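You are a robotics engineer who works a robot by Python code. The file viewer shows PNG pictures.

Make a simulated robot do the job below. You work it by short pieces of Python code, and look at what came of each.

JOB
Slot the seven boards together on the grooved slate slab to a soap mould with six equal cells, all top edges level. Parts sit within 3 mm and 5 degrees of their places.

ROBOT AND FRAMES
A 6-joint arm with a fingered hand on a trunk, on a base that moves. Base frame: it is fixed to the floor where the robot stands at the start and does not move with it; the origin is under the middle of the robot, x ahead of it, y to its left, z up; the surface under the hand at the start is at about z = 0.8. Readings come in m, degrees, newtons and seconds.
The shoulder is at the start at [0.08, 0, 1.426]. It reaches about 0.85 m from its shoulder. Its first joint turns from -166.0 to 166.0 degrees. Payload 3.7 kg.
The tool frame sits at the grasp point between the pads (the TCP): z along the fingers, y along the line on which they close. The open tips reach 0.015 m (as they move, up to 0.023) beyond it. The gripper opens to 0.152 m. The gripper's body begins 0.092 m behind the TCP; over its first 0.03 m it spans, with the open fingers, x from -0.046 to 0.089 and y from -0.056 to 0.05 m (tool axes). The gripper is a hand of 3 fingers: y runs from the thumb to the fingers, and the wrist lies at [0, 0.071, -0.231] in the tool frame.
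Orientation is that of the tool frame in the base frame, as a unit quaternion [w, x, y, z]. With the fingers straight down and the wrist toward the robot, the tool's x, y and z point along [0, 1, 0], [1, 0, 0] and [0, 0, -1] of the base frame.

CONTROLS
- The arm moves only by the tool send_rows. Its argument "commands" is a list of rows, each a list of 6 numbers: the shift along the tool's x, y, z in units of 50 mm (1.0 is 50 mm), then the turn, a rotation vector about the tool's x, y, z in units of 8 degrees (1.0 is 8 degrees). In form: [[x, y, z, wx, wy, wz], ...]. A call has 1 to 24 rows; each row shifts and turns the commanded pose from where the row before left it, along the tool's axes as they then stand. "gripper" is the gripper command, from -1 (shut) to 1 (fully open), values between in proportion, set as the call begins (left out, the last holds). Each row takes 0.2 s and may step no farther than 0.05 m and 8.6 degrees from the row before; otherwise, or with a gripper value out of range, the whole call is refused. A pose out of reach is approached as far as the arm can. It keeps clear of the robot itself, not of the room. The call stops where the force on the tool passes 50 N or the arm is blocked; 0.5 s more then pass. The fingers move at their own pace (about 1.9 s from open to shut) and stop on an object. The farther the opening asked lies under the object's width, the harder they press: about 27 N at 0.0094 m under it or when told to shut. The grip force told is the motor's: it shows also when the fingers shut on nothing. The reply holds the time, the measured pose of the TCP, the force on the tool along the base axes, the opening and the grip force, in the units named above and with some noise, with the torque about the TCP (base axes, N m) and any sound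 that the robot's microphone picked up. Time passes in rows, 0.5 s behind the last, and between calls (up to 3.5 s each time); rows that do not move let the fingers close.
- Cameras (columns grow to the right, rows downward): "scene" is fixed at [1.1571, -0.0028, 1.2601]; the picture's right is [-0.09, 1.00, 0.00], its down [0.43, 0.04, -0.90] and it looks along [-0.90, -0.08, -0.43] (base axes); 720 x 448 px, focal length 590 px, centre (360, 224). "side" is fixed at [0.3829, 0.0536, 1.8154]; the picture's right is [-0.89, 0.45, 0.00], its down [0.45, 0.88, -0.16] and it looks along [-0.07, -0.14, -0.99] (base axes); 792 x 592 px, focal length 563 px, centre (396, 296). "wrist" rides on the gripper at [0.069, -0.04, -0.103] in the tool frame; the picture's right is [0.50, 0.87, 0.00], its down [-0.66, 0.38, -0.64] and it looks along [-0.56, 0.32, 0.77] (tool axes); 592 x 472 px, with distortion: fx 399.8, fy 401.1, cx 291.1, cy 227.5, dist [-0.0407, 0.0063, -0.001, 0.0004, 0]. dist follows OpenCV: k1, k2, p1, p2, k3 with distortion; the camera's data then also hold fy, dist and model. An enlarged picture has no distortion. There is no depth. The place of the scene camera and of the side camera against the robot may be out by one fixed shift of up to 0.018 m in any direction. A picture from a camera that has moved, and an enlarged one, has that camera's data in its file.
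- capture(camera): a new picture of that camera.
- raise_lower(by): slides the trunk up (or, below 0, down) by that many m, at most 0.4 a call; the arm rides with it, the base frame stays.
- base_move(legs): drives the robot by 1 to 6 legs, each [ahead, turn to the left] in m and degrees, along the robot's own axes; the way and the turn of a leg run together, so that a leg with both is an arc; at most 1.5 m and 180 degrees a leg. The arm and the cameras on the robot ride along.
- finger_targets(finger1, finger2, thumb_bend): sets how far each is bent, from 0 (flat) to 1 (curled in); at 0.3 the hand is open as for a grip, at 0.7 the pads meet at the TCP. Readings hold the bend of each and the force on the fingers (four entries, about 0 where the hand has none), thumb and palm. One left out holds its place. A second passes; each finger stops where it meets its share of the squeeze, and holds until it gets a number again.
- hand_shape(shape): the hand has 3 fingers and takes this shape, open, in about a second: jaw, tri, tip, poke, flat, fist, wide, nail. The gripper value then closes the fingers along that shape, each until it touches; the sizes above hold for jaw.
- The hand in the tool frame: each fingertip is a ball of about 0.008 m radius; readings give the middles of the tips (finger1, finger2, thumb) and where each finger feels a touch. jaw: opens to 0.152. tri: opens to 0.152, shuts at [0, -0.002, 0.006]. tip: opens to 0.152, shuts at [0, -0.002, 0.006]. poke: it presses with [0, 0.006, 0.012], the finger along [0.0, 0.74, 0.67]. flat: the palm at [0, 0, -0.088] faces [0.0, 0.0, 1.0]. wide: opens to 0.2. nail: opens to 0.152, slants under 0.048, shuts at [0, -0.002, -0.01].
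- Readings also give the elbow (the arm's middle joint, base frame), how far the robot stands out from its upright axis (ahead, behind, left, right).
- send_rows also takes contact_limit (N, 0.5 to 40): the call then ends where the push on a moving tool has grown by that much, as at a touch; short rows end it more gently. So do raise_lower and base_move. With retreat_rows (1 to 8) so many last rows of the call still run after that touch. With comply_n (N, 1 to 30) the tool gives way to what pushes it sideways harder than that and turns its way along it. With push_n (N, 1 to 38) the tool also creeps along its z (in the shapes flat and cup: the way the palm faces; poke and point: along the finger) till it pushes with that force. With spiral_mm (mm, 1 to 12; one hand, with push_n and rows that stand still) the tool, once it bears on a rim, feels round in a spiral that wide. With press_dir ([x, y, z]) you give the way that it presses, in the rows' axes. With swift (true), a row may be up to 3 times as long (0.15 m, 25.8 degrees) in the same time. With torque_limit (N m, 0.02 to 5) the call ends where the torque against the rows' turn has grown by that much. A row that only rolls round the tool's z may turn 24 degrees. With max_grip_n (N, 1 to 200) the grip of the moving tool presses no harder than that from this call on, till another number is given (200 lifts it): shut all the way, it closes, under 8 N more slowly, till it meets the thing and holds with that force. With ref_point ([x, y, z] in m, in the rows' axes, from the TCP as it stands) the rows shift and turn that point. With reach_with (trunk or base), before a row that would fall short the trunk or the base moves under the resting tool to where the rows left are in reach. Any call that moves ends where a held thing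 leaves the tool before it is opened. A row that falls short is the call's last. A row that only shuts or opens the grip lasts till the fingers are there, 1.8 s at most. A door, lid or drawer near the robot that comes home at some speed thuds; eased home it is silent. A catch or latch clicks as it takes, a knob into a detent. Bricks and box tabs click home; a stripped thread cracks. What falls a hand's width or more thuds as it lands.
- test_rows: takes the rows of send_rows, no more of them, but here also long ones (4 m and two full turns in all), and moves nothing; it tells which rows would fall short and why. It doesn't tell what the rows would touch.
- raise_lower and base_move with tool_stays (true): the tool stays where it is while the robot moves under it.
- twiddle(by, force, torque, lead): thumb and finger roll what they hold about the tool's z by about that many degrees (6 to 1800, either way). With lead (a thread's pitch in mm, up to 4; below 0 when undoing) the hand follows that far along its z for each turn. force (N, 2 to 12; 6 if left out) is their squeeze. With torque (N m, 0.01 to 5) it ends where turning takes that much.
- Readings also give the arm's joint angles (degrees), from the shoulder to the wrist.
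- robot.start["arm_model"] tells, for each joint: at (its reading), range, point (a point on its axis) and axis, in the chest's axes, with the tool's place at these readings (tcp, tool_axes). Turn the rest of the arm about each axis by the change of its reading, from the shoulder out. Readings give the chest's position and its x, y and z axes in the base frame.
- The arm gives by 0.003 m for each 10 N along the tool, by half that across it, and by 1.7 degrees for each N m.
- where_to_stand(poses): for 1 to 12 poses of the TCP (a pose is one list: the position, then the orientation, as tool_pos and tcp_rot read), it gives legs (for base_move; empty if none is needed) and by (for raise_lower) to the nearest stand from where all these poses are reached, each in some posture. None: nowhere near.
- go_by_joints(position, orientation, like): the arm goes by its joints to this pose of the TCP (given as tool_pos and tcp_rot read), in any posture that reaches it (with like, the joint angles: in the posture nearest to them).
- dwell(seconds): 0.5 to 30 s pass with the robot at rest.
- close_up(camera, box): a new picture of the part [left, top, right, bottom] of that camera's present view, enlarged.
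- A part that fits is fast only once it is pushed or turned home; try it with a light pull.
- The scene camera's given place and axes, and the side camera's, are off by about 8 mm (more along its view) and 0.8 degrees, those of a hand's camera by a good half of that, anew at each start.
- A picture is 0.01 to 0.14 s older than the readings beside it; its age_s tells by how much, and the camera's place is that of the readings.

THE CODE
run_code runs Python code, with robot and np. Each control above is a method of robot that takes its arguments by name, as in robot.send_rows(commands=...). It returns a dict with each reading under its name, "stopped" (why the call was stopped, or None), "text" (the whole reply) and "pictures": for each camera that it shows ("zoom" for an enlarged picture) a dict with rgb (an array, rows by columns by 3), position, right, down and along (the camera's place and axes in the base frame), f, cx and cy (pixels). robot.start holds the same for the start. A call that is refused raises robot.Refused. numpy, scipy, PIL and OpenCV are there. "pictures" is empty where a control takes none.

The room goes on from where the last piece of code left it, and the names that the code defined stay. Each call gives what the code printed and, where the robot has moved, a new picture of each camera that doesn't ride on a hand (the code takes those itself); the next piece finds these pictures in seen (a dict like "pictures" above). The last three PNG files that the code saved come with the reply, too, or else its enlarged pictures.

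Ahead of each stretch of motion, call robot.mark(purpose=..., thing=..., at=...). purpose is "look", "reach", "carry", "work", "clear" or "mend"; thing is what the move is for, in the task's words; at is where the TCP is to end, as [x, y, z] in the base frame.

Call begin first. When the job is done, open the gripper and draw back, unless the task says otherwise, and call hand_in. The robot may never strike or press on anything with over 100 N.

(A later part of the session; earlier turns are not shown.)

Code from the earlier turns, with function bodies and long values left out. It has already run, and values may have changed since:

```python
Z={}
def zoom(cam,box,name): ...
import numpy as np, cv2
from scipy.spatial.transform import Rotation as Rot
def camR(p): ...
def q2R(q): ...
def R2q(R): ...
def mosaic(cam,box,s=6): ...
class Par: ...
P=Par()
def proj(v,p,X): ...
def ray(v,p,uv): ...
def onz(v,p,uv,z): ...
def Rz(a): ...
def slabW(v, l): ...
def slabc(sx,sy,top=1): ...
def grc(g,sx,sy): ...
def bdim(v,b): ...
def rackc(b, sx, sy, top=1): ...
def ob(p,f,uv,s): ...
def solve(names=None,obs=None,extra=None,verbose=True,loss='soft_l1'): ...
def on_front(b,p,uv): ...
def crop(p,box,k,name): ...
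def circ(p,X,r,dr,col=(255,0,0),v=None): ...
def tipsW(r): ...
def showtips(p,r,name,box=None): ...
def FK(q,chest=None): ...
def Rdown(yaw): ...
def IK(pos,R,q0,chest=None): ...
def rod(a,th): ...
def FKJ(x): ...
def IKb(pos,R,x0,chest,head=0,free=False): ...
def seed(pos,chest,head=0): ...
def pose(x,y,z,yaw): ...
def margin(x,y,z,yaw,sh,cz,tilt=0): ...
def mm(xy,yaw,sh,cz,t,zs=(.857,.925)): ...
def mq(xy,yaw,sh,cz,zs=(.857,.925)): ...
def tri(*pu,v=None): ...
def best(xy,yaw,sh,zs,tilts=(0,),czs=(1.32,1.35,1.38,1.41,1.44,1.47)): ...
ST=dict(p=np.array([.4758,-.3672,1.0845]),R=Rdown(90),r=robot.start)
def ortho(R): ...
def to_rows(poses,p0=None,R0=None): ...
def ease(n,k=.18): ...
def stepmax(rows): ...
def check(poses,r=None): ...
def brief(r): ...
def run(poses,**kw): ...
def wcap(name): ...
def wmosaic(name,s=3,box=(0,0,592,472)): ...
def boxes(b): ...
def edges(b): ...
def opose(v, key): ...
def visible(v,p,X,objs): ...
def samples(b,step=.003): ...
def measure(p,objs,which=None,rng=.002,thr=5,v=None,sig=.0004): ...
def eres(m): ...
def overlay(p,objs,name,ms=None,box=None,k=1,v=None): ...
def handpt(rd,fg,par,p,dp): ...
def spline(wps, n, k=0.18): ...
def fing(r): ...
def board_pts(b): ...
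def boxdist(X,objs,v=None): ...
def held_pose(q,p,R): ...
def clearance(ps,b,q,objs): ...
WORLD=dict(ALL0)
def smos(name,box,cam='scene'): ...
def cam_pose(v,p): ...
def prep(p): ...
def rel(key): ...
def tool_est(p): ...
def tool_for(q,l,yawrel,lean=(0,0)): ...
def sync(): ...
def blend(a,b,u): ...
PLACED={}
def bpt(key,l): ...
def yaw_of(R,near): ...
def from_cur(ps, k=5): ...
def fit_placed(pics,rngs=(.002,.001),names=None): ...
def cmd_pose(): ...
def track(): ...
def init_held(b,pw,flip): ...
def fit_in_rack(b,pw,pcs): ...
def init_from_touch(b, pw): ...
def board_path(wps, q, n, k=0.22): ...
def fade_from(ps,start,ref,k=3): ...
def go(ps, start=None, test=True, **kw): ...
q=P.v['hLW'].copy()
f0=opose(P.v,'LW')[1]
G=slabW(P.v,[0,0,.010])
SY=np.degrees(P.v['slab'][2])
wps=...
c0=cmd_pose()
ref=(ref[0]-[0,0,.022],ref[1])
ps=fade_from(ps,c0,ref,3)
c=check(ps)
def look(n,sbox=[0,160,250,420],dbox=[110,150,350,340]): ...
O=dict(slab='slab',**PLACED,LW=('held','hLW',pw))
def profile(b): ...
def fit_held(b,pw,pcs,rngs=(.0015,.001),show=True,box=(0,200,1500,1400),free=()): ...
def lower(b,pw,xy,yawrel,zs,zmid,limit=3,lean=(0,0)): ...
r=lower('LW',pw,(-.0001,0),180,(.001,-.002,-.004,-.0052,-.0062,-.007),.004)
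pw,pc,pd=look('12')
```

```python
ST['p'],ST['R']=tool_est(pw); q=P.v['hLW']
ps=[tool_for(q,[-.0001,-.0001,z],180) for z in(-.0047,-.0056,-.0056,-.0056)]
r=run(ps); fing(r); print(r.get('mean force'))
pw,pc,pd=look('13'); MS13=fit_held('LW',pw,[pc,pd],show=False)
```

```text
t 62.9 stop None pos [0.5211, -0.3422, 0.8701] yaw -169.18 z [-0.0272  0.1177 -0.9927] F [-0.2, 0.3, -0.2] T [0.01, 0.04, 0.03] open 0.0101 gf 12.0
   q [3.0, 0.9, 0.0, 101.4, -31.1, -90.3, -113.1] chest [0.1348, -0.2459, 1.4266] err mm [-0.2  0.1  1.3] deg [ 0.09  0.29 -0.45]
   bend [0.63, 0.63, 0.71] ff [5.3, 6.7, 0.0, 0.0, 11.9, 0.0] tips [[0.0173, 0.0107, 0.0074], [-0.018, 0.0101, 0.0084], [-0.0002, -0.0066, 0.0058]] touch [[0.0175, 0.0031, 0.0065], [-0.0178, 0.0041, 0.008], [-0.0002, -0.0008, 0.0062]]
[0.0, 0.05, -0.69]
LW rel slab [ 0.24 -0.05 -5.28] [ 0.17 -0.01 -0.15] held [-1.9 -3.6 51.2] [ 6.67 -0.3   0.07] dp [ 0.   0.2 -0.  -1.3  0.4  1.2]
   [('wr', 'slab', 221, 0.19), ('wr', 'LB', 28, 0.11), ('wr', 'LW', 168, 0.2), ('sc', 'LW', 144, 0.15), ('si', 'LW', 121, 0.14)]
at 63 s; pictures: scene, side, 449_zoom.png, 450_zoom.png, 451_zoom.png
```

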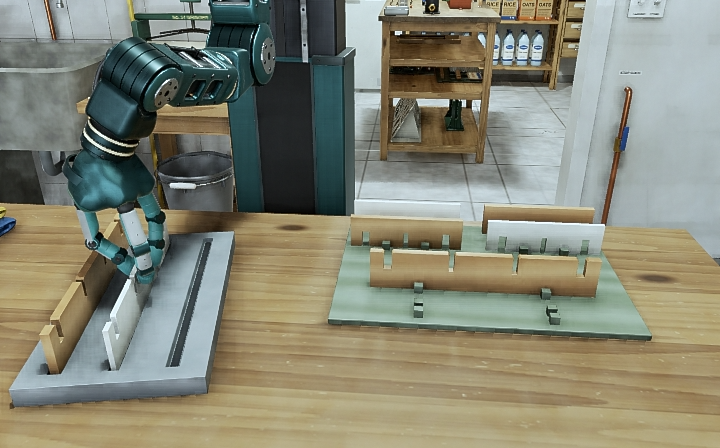

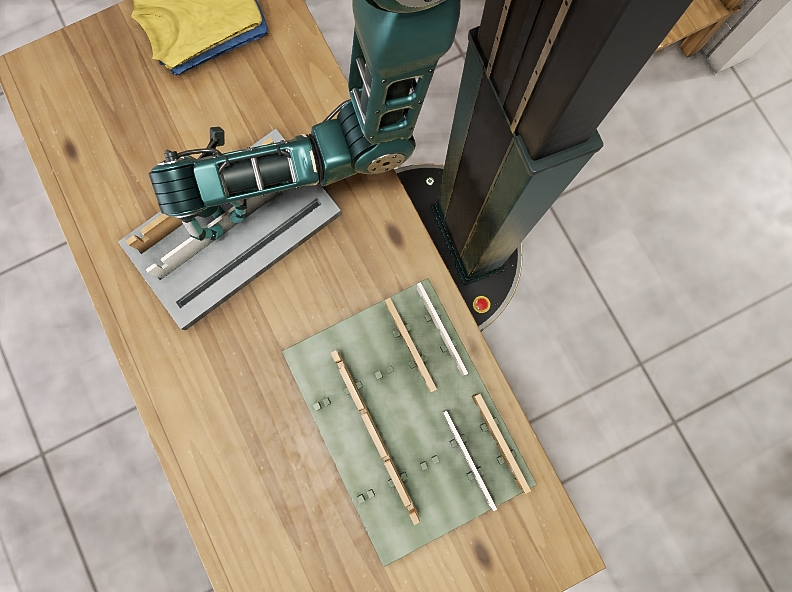

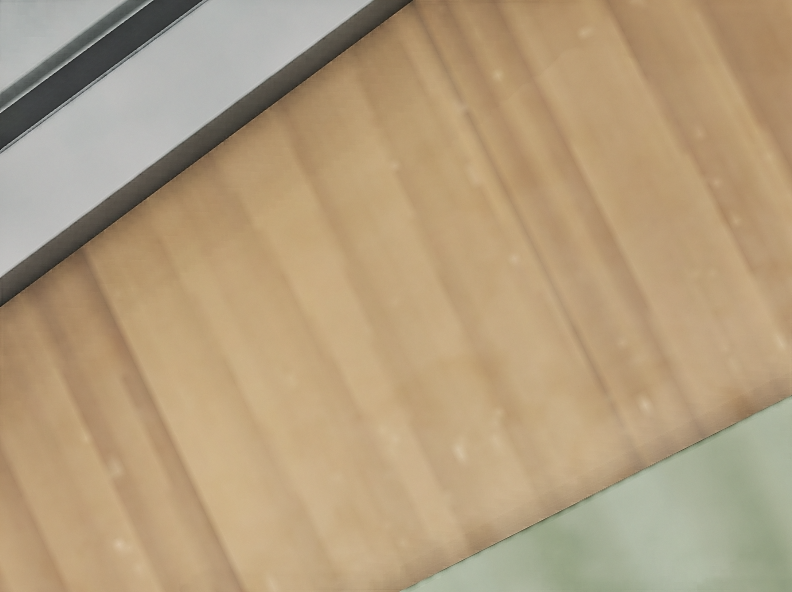

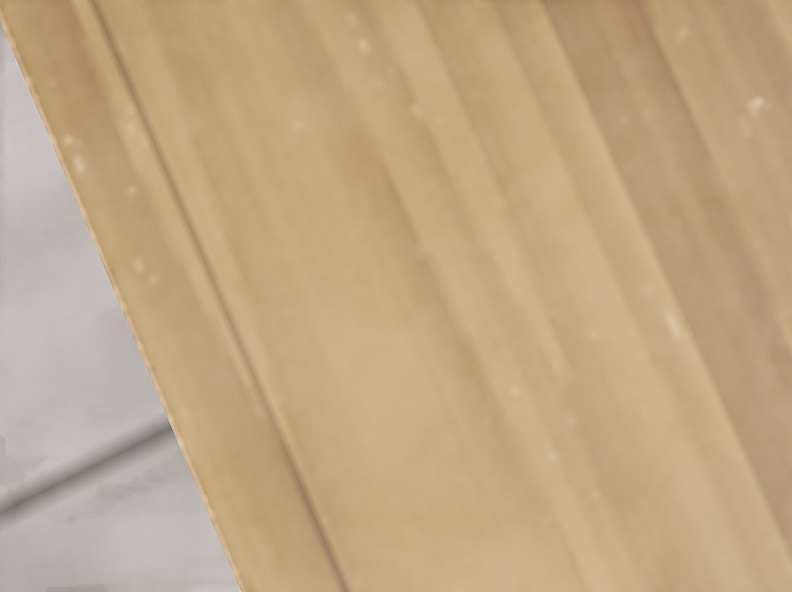

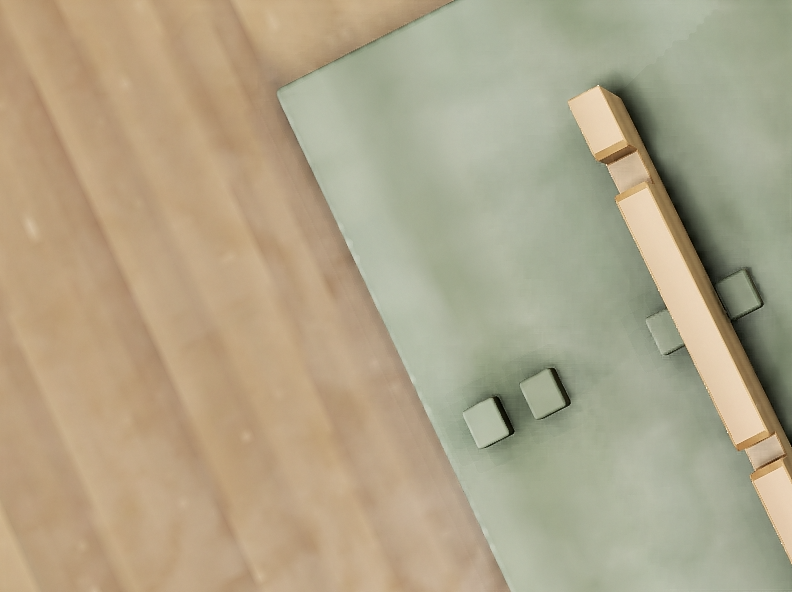

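```python
P.add('pLW',[0,0,-.0053,0,0,np.pi],[.002,.002,.001,.1,.01,.01]); PLACED['LW']='pLW'; WORLD['LW']='pLW'
robot.mark(purpose='clear',thing='long white board',at=(ST['p']+[0,0,.04]).tolist())
r=robot.finger_targets(finger1=.58,finger2=.58,thumb_bend=.662); ST['r']=r; brief(r); fing(r)
pw,pc,pd=look('14'); fit_placed([pw,pc,pd],names=['LW']); overlay(pc,dict(slab='slab',**PLACED),'c2',box=(400,200,1200,1400))
```

```text
t 64.0 stop None pos [0.5211, -0.3422, 0.8702] yaw -169.18 z [-0.0272  0.1177 -0.9927] F [0.2, -0.9, 0.7] T [0.02, 0.03, 0.0] open 0.0286 gf 0.0
   q [3.0, 0.9, 0.0, 101.4, -31.1, -90.3, -113.0] chest [0.1347, -0.2459, 1.4266] err mm [-0.2  0.1  1.4] deg [ 0.09  0.29 -0.45]
   bend [0.57, 0.57, 0.66] ff [0.1, 0.1, 0.0, 0.0, 0.0, 0.0] tips [[0.0279, 0.0166, 0.0065], [-0.028, 0.0157, 0.0066], [0.0007, -0.0163, 0.0069]] touch None
   LW [ 0.34 -0.1  -5.55] [-0.08 -0.03 -0.14]
   [('wr', 'LW', 179, 0.35), ('sc', 'LW', 150, 0.24), ('si', 'LW', 136, 0.22)]
at 64 s; pictures: scene, side, c2.png
```

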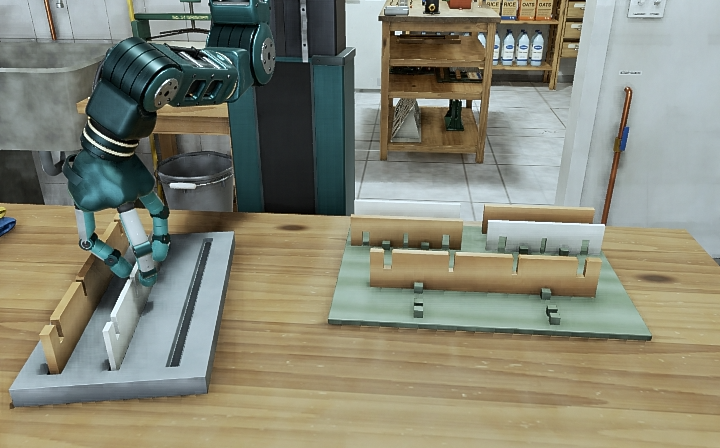

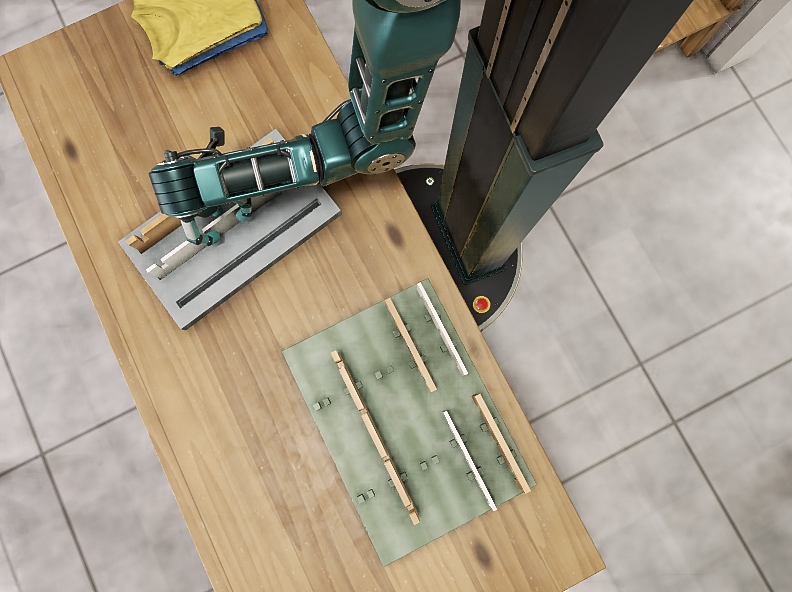

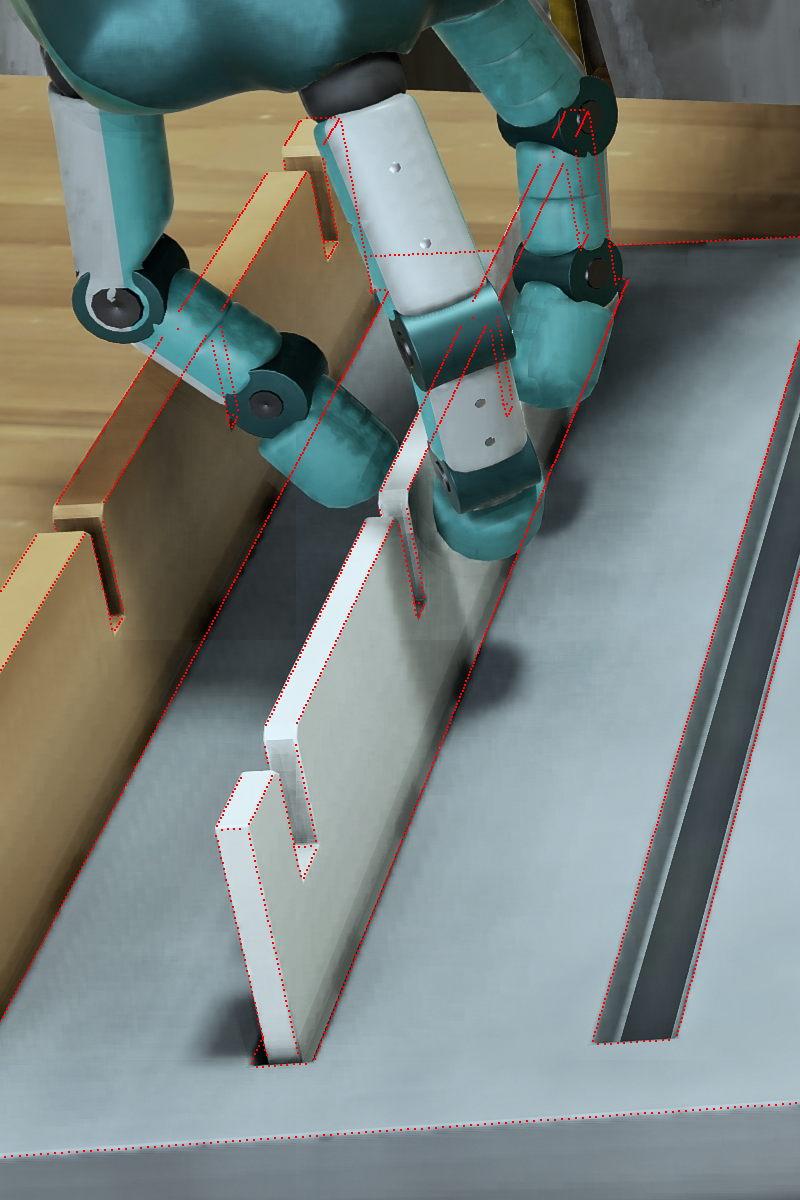

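```python
def leave_to(wps,n,k=.22):
    ST['p'],ST['R']=cmd_pose(); p0=ST['p']; y0=yaw_of(ST['R'],wps[0][1])
    return from_cur(spline([(p0,y0),(p0+[0,0,.028],y0)]+wps,n,k),k=6)
gA=np.array([P.v['LA'][0]-.0002,P.v['LA'][1],.8595]); hv=gA+[-.003,0,.035]; p0=ST['p']
ps=leave_to([(p0+[-.003,.035,.052],194),((.48,-.12,.925),235),(hv+[0,-.035,.018],267),(hv,270)],19)
print([np.round(a[0],3) for a in ps[:5]])
robot.mark(purpose='reach',thing='second long wooden board',at=gA.tolist())
r=go(ps)
def settle_on(name,g,yw,off,gripper,zs=(.018,.009,.003,0)):
    # look from the hover, then come down; 'off' is a side offset that is taken out at the end
    pw=wmosaic(name); prep(pw); RK={k:v for k,v in WORLD.items() if k not in PLACED and k!='slab'}
    ms=measure(pw,RK,rng=.0015,sig=.001,thr=3); solve([pw['dp']],obs=[],extra=[eres(m) for m in ms])
    ST['p'],ST['R']=tool_est(pw); cur=(ST['p'],ST['R']); R=Rdown(yw); off=np.array(off)
    a=(g+off+[0,0,zs[0]],R)
    ps=[blend(cur,a,.2),blend(cur,a,.6),a,(g+off+[0,0,zs[1]],R),(g+off*.7+[0,0,zs[2]],R),(g+off*.2,R),(g,R)]
    r=go(ps,gripper=gripper); fing(r); return r
r=settle_on('m15',gA,np.degrees(P.v['LA'][2])+180,[-.003,0,0],-.49)
pw=wmosaic('m16'); prep(pw); RK={k:v for k,v in WORLD.items() if k not in PLACED and k!='slab'}
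ms=measure(pw,RK,rng=.0015,sig=.001,thr=3); solve([pw['dp']],obs=[],extra=[eres(m) for m in ms]); init_held('LA',pw,1); overlay(pw,RK,'c1',k=.6)
```

```text
[array([ 0.522, -0.342,  0.878]), array([ 0.522, -0.342,  0.892]), array([ 0.521, -0.335,  0.908]), array([ 0.518, -0.307,  0.921]), array([ 0.514, -0.278,  0.922])]
step [33.1  8.2]
t 68.3 stop None pos [0.4486, 0.1046, 0.8948] yaw -90.00 z [-0.0014 -0.0042 -1.    ] F [-0.1, 0.6, 0.7] T [-0.01, -0.02, -0.01] open 0.0282 gf 0.1
   q [-71.3, 16.4, 0.0, 84.8, -36.1, -83.8, -116.2] chest [0.1348, -0.2454, 1.4266] err mm [0.4 0.7 0.3] deg [-0.24  0.08 -0.  ]
rms 0.30068106263903227 max 1.3912552633914652
dp_m15 [ 0.0001 -0.0001 -0.0002 -0.0006  0.0004  0.0002] [0.0001 0.0002 0.0002 0.0011 0.0011 0.0006]
step [9.  0.1]
t 69.9 stop None pos [0.4503, 0.1039, 0.8601] yaw -90.00 z [-0.0014  0.0042 -1.    ] F [0.7, 0.7, 1.3] T [-0.01, 0.02, -0.01] open 0.0371 gf 0.0
   q [-70.8, 16.3, 0.0, 77.4, -36.5, -77.1, -111.7] chest [0.1347, -0.2457, 1.4266] err mm [-0.9 -0.   0.6] deg [0.24 0.08 0.06]
   bend [0.6, 0.6, 0.6] ff [0.0, 0.0, 0.1, 0.0, 0.0, 0.1] tips [[0.0236, 0.0135, 0.0066], [-0.0236, 0.0144, 0.0066], [0.0003, -0.0279, 0.0066]] touch None
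rms 0.3317370458285836 max 1.8543094084270442
dp_m16 [-0.0002  0.0004 -0.0006 -0.0013 -0.0011 -0.0014] [0.0001 0.0002 0.0002 0.0013 0.0011 0.0007]
init [ 0.7 -1.4 49.6] [0.09 0.41 0.03]
at 70 s; pictures: scene, side, c1.png
```

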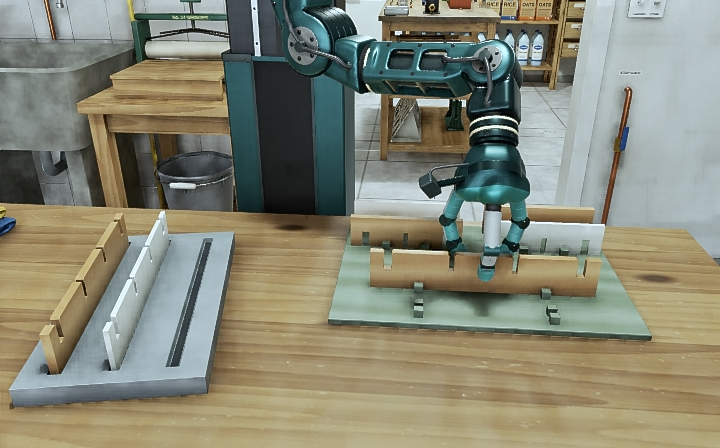

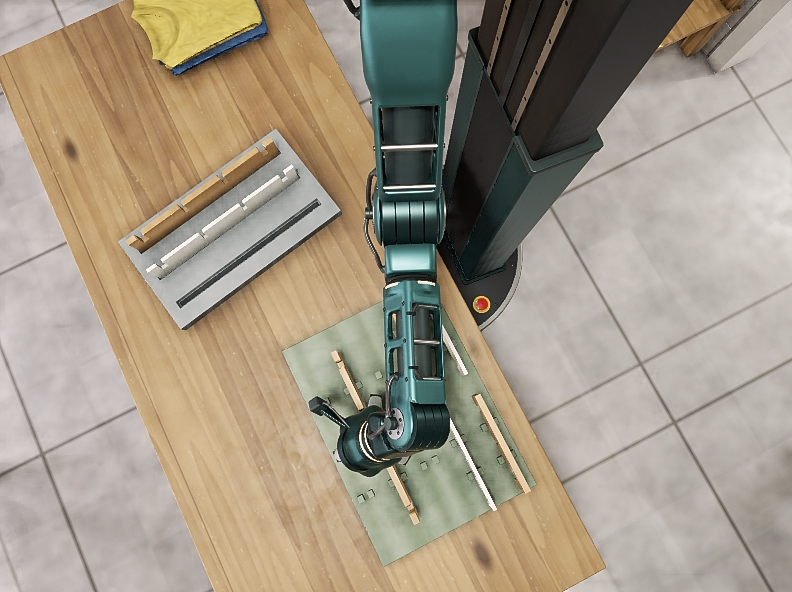

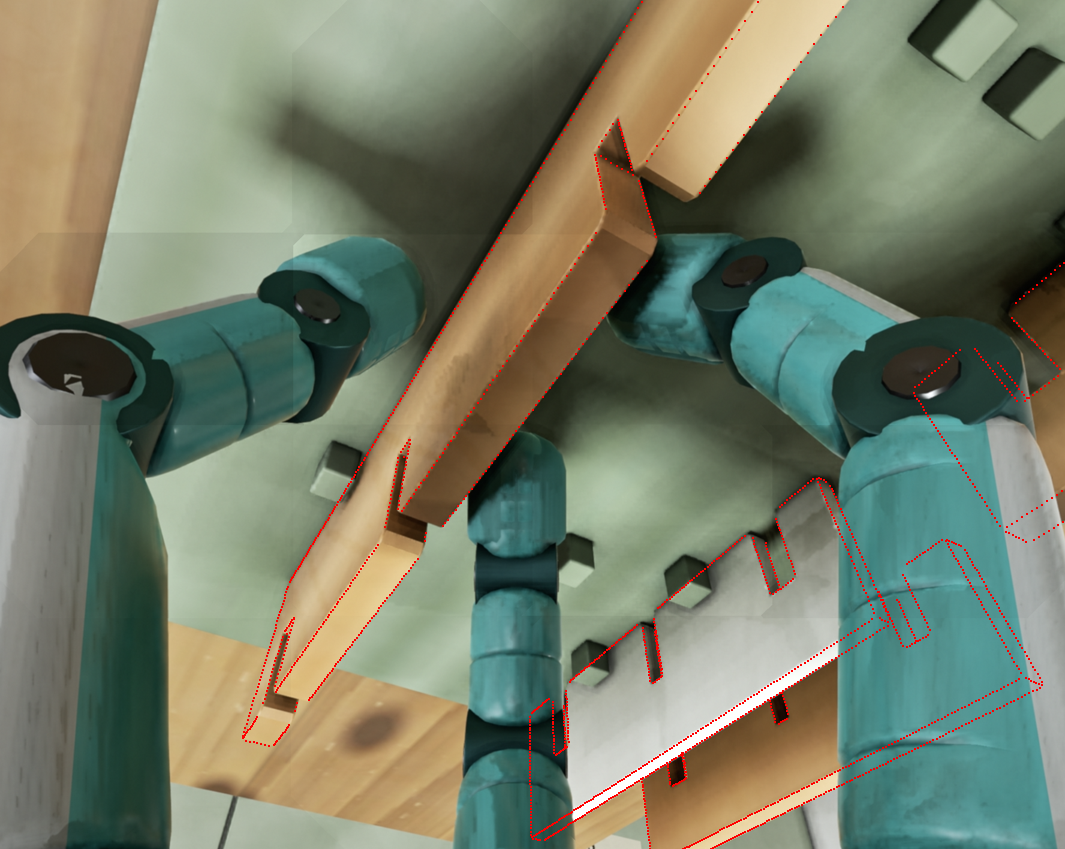

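```python
r=robot.finger_targets(finger1=.648,finger2=.648,thumb_bend=.725); ST['r']=r; brief(r); fing(r)
pw=wmosaic('m17'); prep(pw); pc=smos('s17',[350,220,630,315]); prep(pc); pc['dp']='dp_m17'
FLIP=1; init_from_touch('LA',pw); O=fit_in_rack('LA',pw,[pc])
```

```text
t 71.2 stop None pos [0.4505, 0.1038, 0.8598] yaw -90.16 z [-0.0014  0.0042 -1.    ] F [1.1, 0.9, 0.3] T [-0.03, -0.01, -0.05] open 0.013 gf 13.3
   q [-70.8, 16.3, 0.0, 77.4, -36.5, -77.1, -111.7] chest [0.1349, -0.2455, 1.4265] err mm [-0.7 -0.1  0.3] deg [ 0.24  0.08 -0.1 ]
   bend [0.63, 0.63, 0.7] ff [7.5, 6.1, 0.0, 0.0, 14.2, 0.1] tips [[0.018, 0.0107, 0.006], [-0.0179, 0.0109, 0.0059], [-0.0002, -0.012, 0.0074]] touch [[0.0178, 0.0047, 0.0058], [-0.0174, 0.0051, 0.0057], [-0.0006, -0.0053, 0.0069]]
init [ 0.3 -1.  49.9] [0.14 0.45 0.08]
lean from touch 1.082944089780846
held [ 0.4 -0.2 49.7] [ 0.33  0.37 -0.02] dp [ 0.   0.3 -0.5 -1.9 -1.4 -0.9]
at 71 s; pictures: scene, side, c1.png
```

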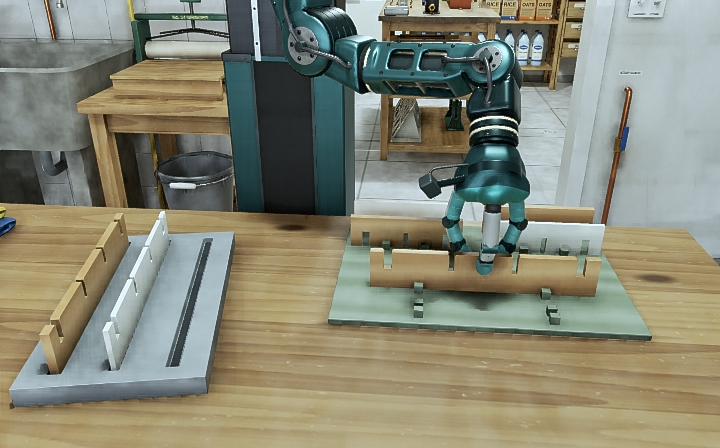

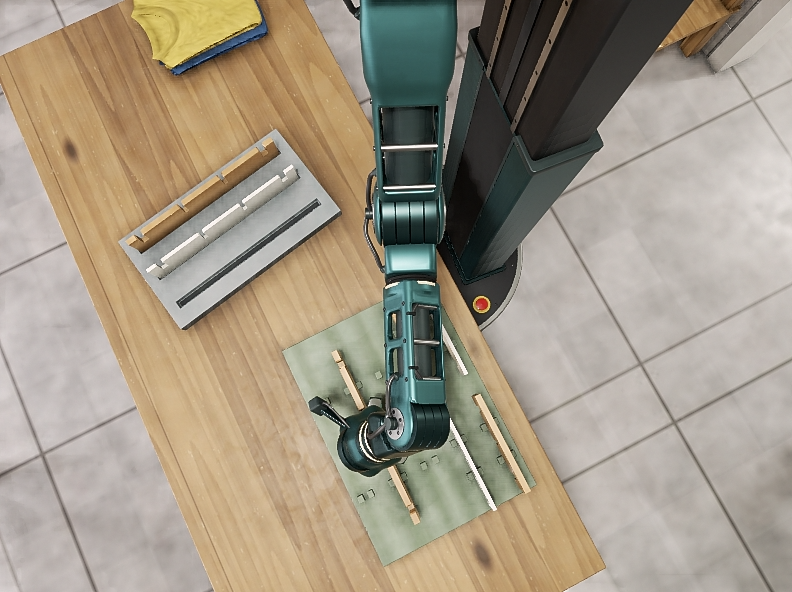

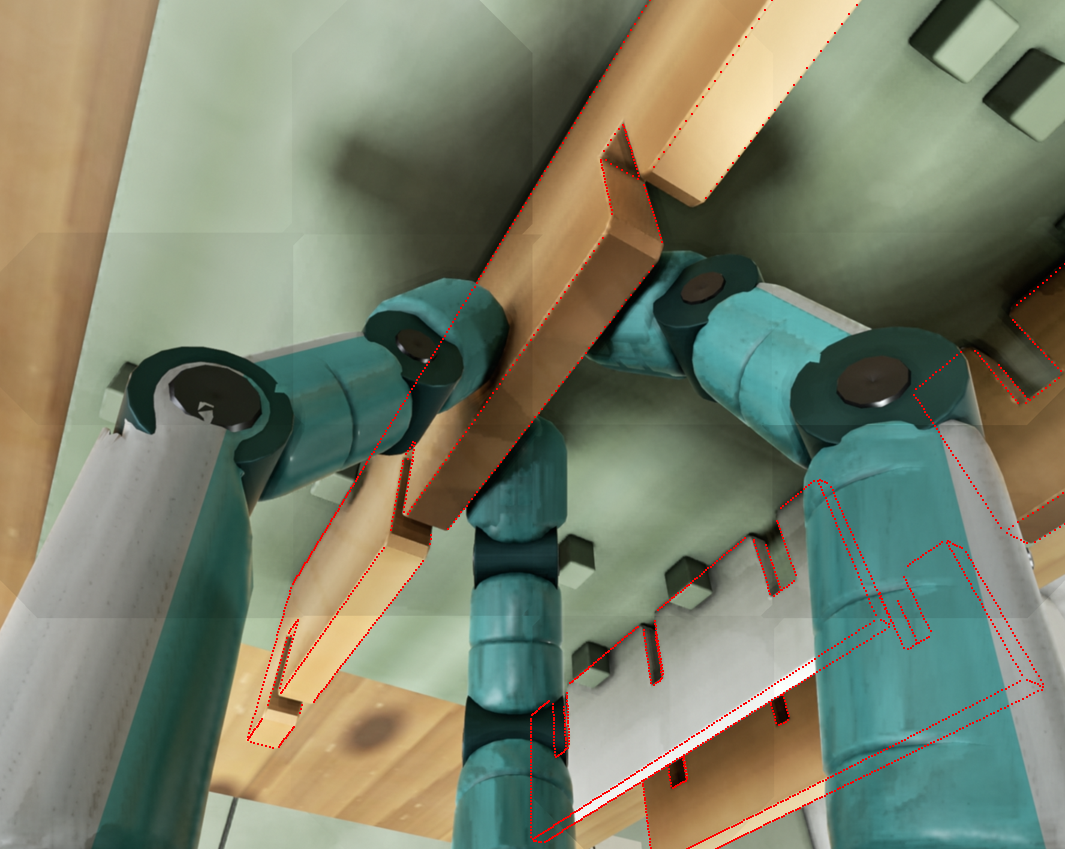

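```python
del WORLD['LA']; q=P.v['hLA'].copy(); f0=opose(P.v,'LA')[1]; G=slabW(P.v,[0,.062,.010])
wps=[(f0,270),(f0+[0,0,.022],270),(f0+[.004,-.015,.055],270),(f0+[.016,-.075,.073],262),((.495,-.13,.883),222),(G+[-.003,.025,.032],182+SY),(G,180+SY)]
ps=board_path(wps,q,21); c0=cmd_pose(); ref=board_path(wps[:2],q,1)[0]; ref=(ref[0]-[0,0,.022],ref[1])
ps=fade_from(ps,c0,ref,4); print(clearance(ps,'LA',q,WORLD)); c=check(ps); print(np.round(c.min(0),1),np.round(c.max(0),1))
assert min(clearance(ps,'LA',q,WORLD))>=9
robot.mark(purpose='carry',thing='second long wooden board to the near outer groove',at=(ps[-1][0]-[0,0,.015]).tolist())
r=go(ps,c0); fing(r)
pw,pc,pd=look('18',sbox=[0,160,260,420]); MS18=fit_held('LA',pw,[pc,pd],rngs=(.002,.001),box=(500,200,1500,1400))
```

```text
[109, 110, 111, 114, 115, 113, 111, 110, 98, 86, 76, 69, 64, 59, 55, 50, 45, 39, 27, 16, 10]
[ -70.8   -2.1   79.   -42.2 -108.2 -122.7    0.     0.2   -0.2    1.1] [ -14.4   16.2  115.   -34.6  -78.2 -100.7    0.1    0.3   -0.1    1.1]
step [28.7  7.4]
t 75.8 stop None pos [0.5095, -0.2798, 0.8832] yaw -168.98 z [ 0.0034  0.0064 -1.    ] F [0.0, -0.8, -0.6] T [-0.03, -0.04, 0.02] open 0.0124 gf 16.5
   q [-14.4, -2.2, 0.0, 106.3, -40.2, -99.1, -100.7] chest [0.1348, -0.2459, 1.4266] err mm [-0.8 -1.5 -0.6] deg [-0.03  0.11  0.08]
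   bend [0.63, 0.63, 0.69] ff [8.5, 8.1, 0.0, 0.0, 16.6, 0.1] tips [[0.018, 0.0102, 0.0064], [-0.0179, 0.0109, 0.0059], [-0.0004, -0.01, 0.007]] touch [[0.0183, 0.0049, 0.0063], [-0.0176, 0.005, 0.0056], [-0.0002, -0.0048, 0.0065]]
LA rel slab [ 0.65 61.58  8.66] [ 1.   -0.    0.37] held [-1.4  0.3 49.7] [-0.79  0.38 -0.13] dp [-0.2  0.3 -0.8 -0.8  0.2  0.4]
   [('wr', 'slab', 122, 0.22), ('wr', 'LW', 41, 0.3), ('wr', 'LA', 209, 0.26), ('sc', 'LA', 230, 0.19), ('si', 'LA', 140, 0.22)]
at 76 s; pictures: scene, side, c1.png, c2.png, c3.png
```

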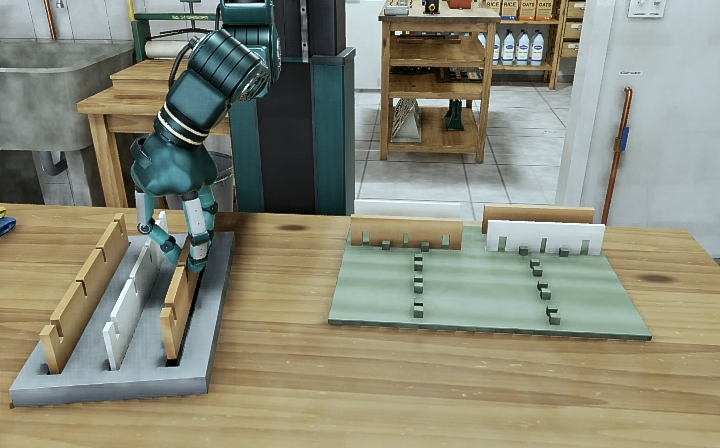

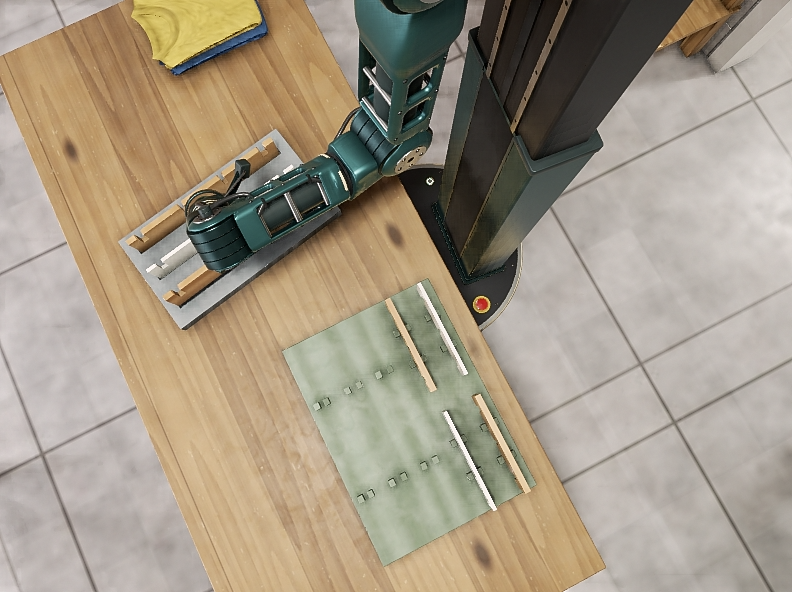

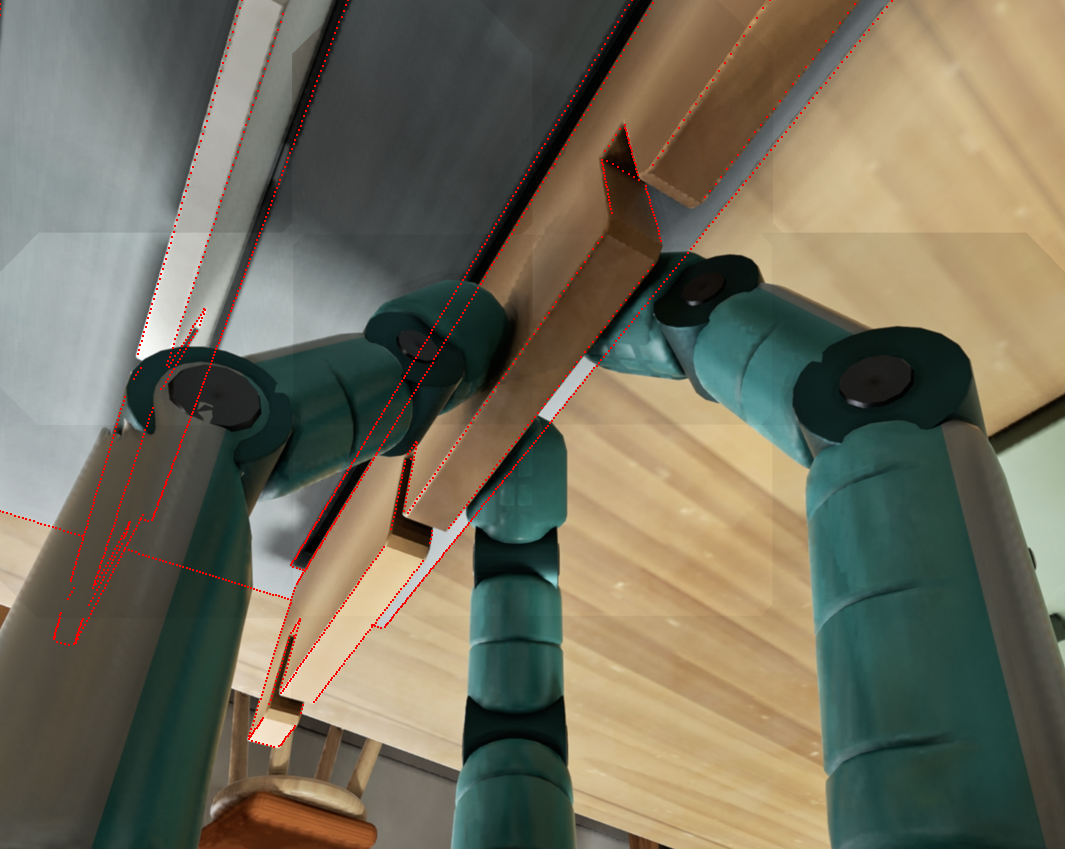

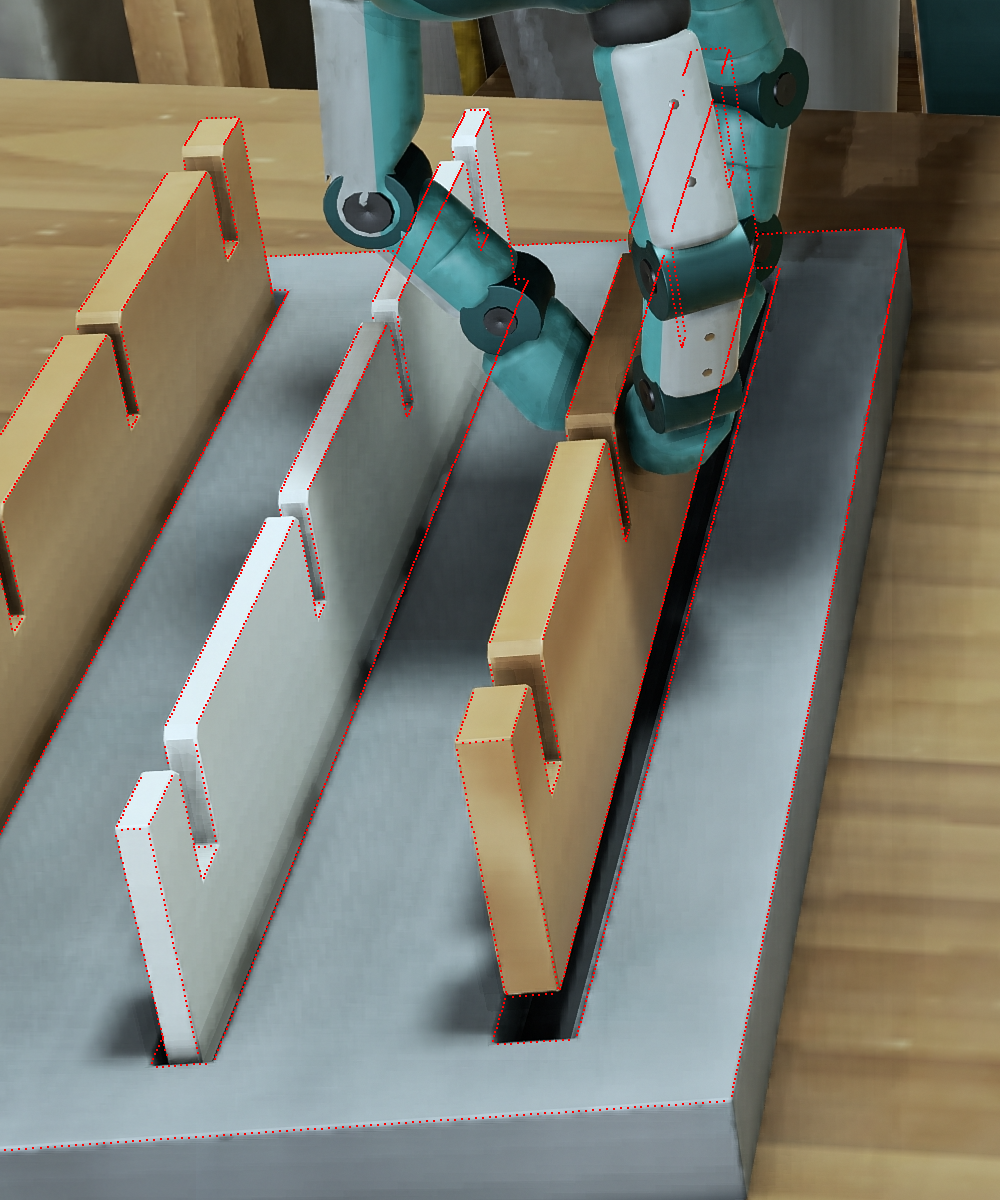

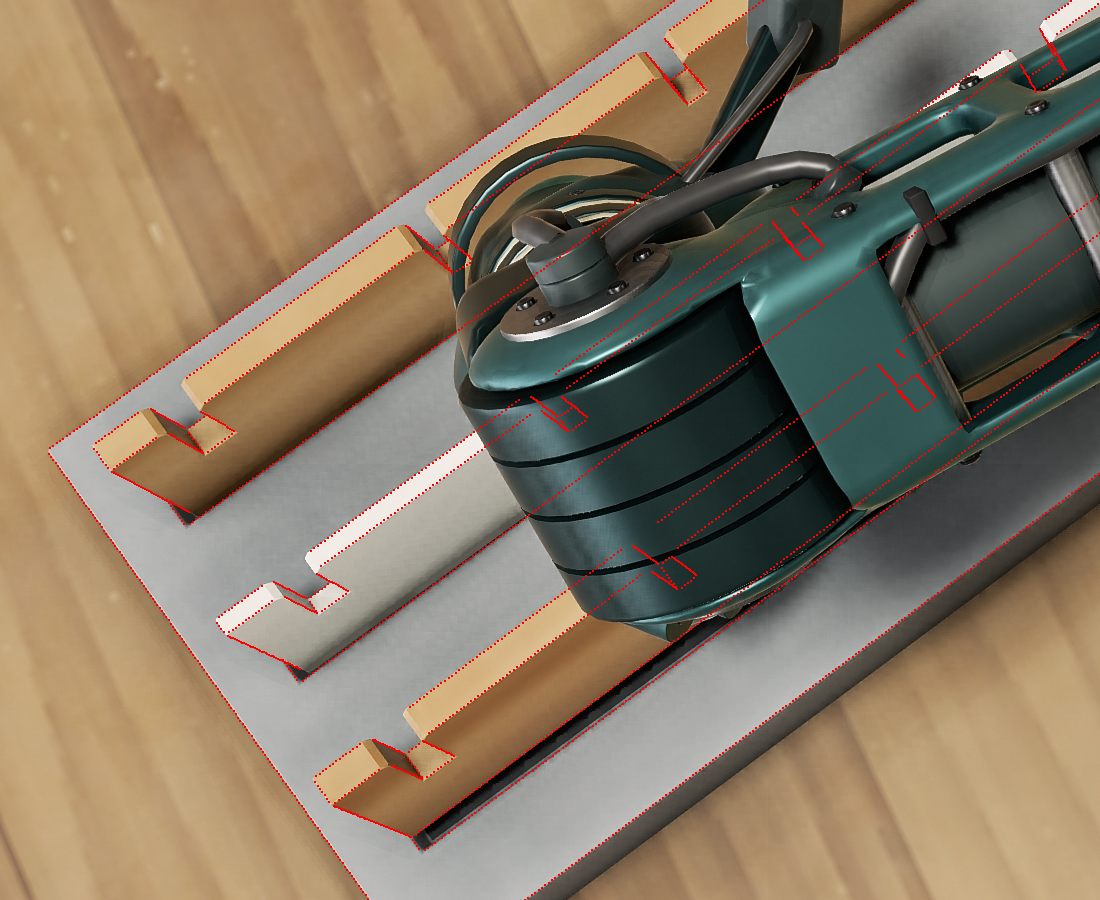

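```python
r=lower('LA',pw,(0,.0619),180,(.001,-.002,-.004,-.0052,-.0059,-.0059),.004,limit=10); fing(r)
pw,pc,pd=look('19',sbox=[0,160,260,420]); MS19=fit_held('LA',pw,[pc,pd],box=(500,200,1500,1400))
```

```text
t 77.6 stop None pos [0.5112, -0.278, 0.869] yaw -169.44 z [ 0.0073 -0.0134 -0.9999] F [-0.3, 0.6, -1.3] T [-0.01, -0.02, -0.05] open 0.0124 gf 16.0
   q [-15.6, -2.3, 0.0, 103.2, -41.2, -97.5, -97.5] chest [0.1348, -0.2459, 1.4265] err mm [2.7 0.4 1.1] deg [-0.06  0.1  -0.28]
   bend [0.63, 0.63, 0.69] ff [8.1, 8.3, 0.1, 0.1, 16.8, 0.0] tips [[0.018, 0.0102, 0.0064], [-0.0179, 0.0109, 0.0059], [-0.0004, -0.01, 0.007]] touch [[0.017, 0.0051, 0.0058], [-0.0178, 0.0046, 0.0062], [0.0, -0.0054, 0.0068]]
LA rel slab [ 2.35 62.26 -4.24] [-0.5   0.33 -0.01] held [-0.9  0.5 48.5] [-0.44  0.63 -0.32] dp [ 0.1  0.4 -0.6 -0.9 -0.6 -1. ]
   [('wr', 'slab', 124, 0.34), ('wr', 'LW', 37, 0.27), ('wr', 'LA', 129, 0.28), ('sc', 'LA', 99, 0.24), ('si', 'LA', 58, 0.25)]
at 78 s; pictures: scene, side, c1.png, c2.png, c3.png
```

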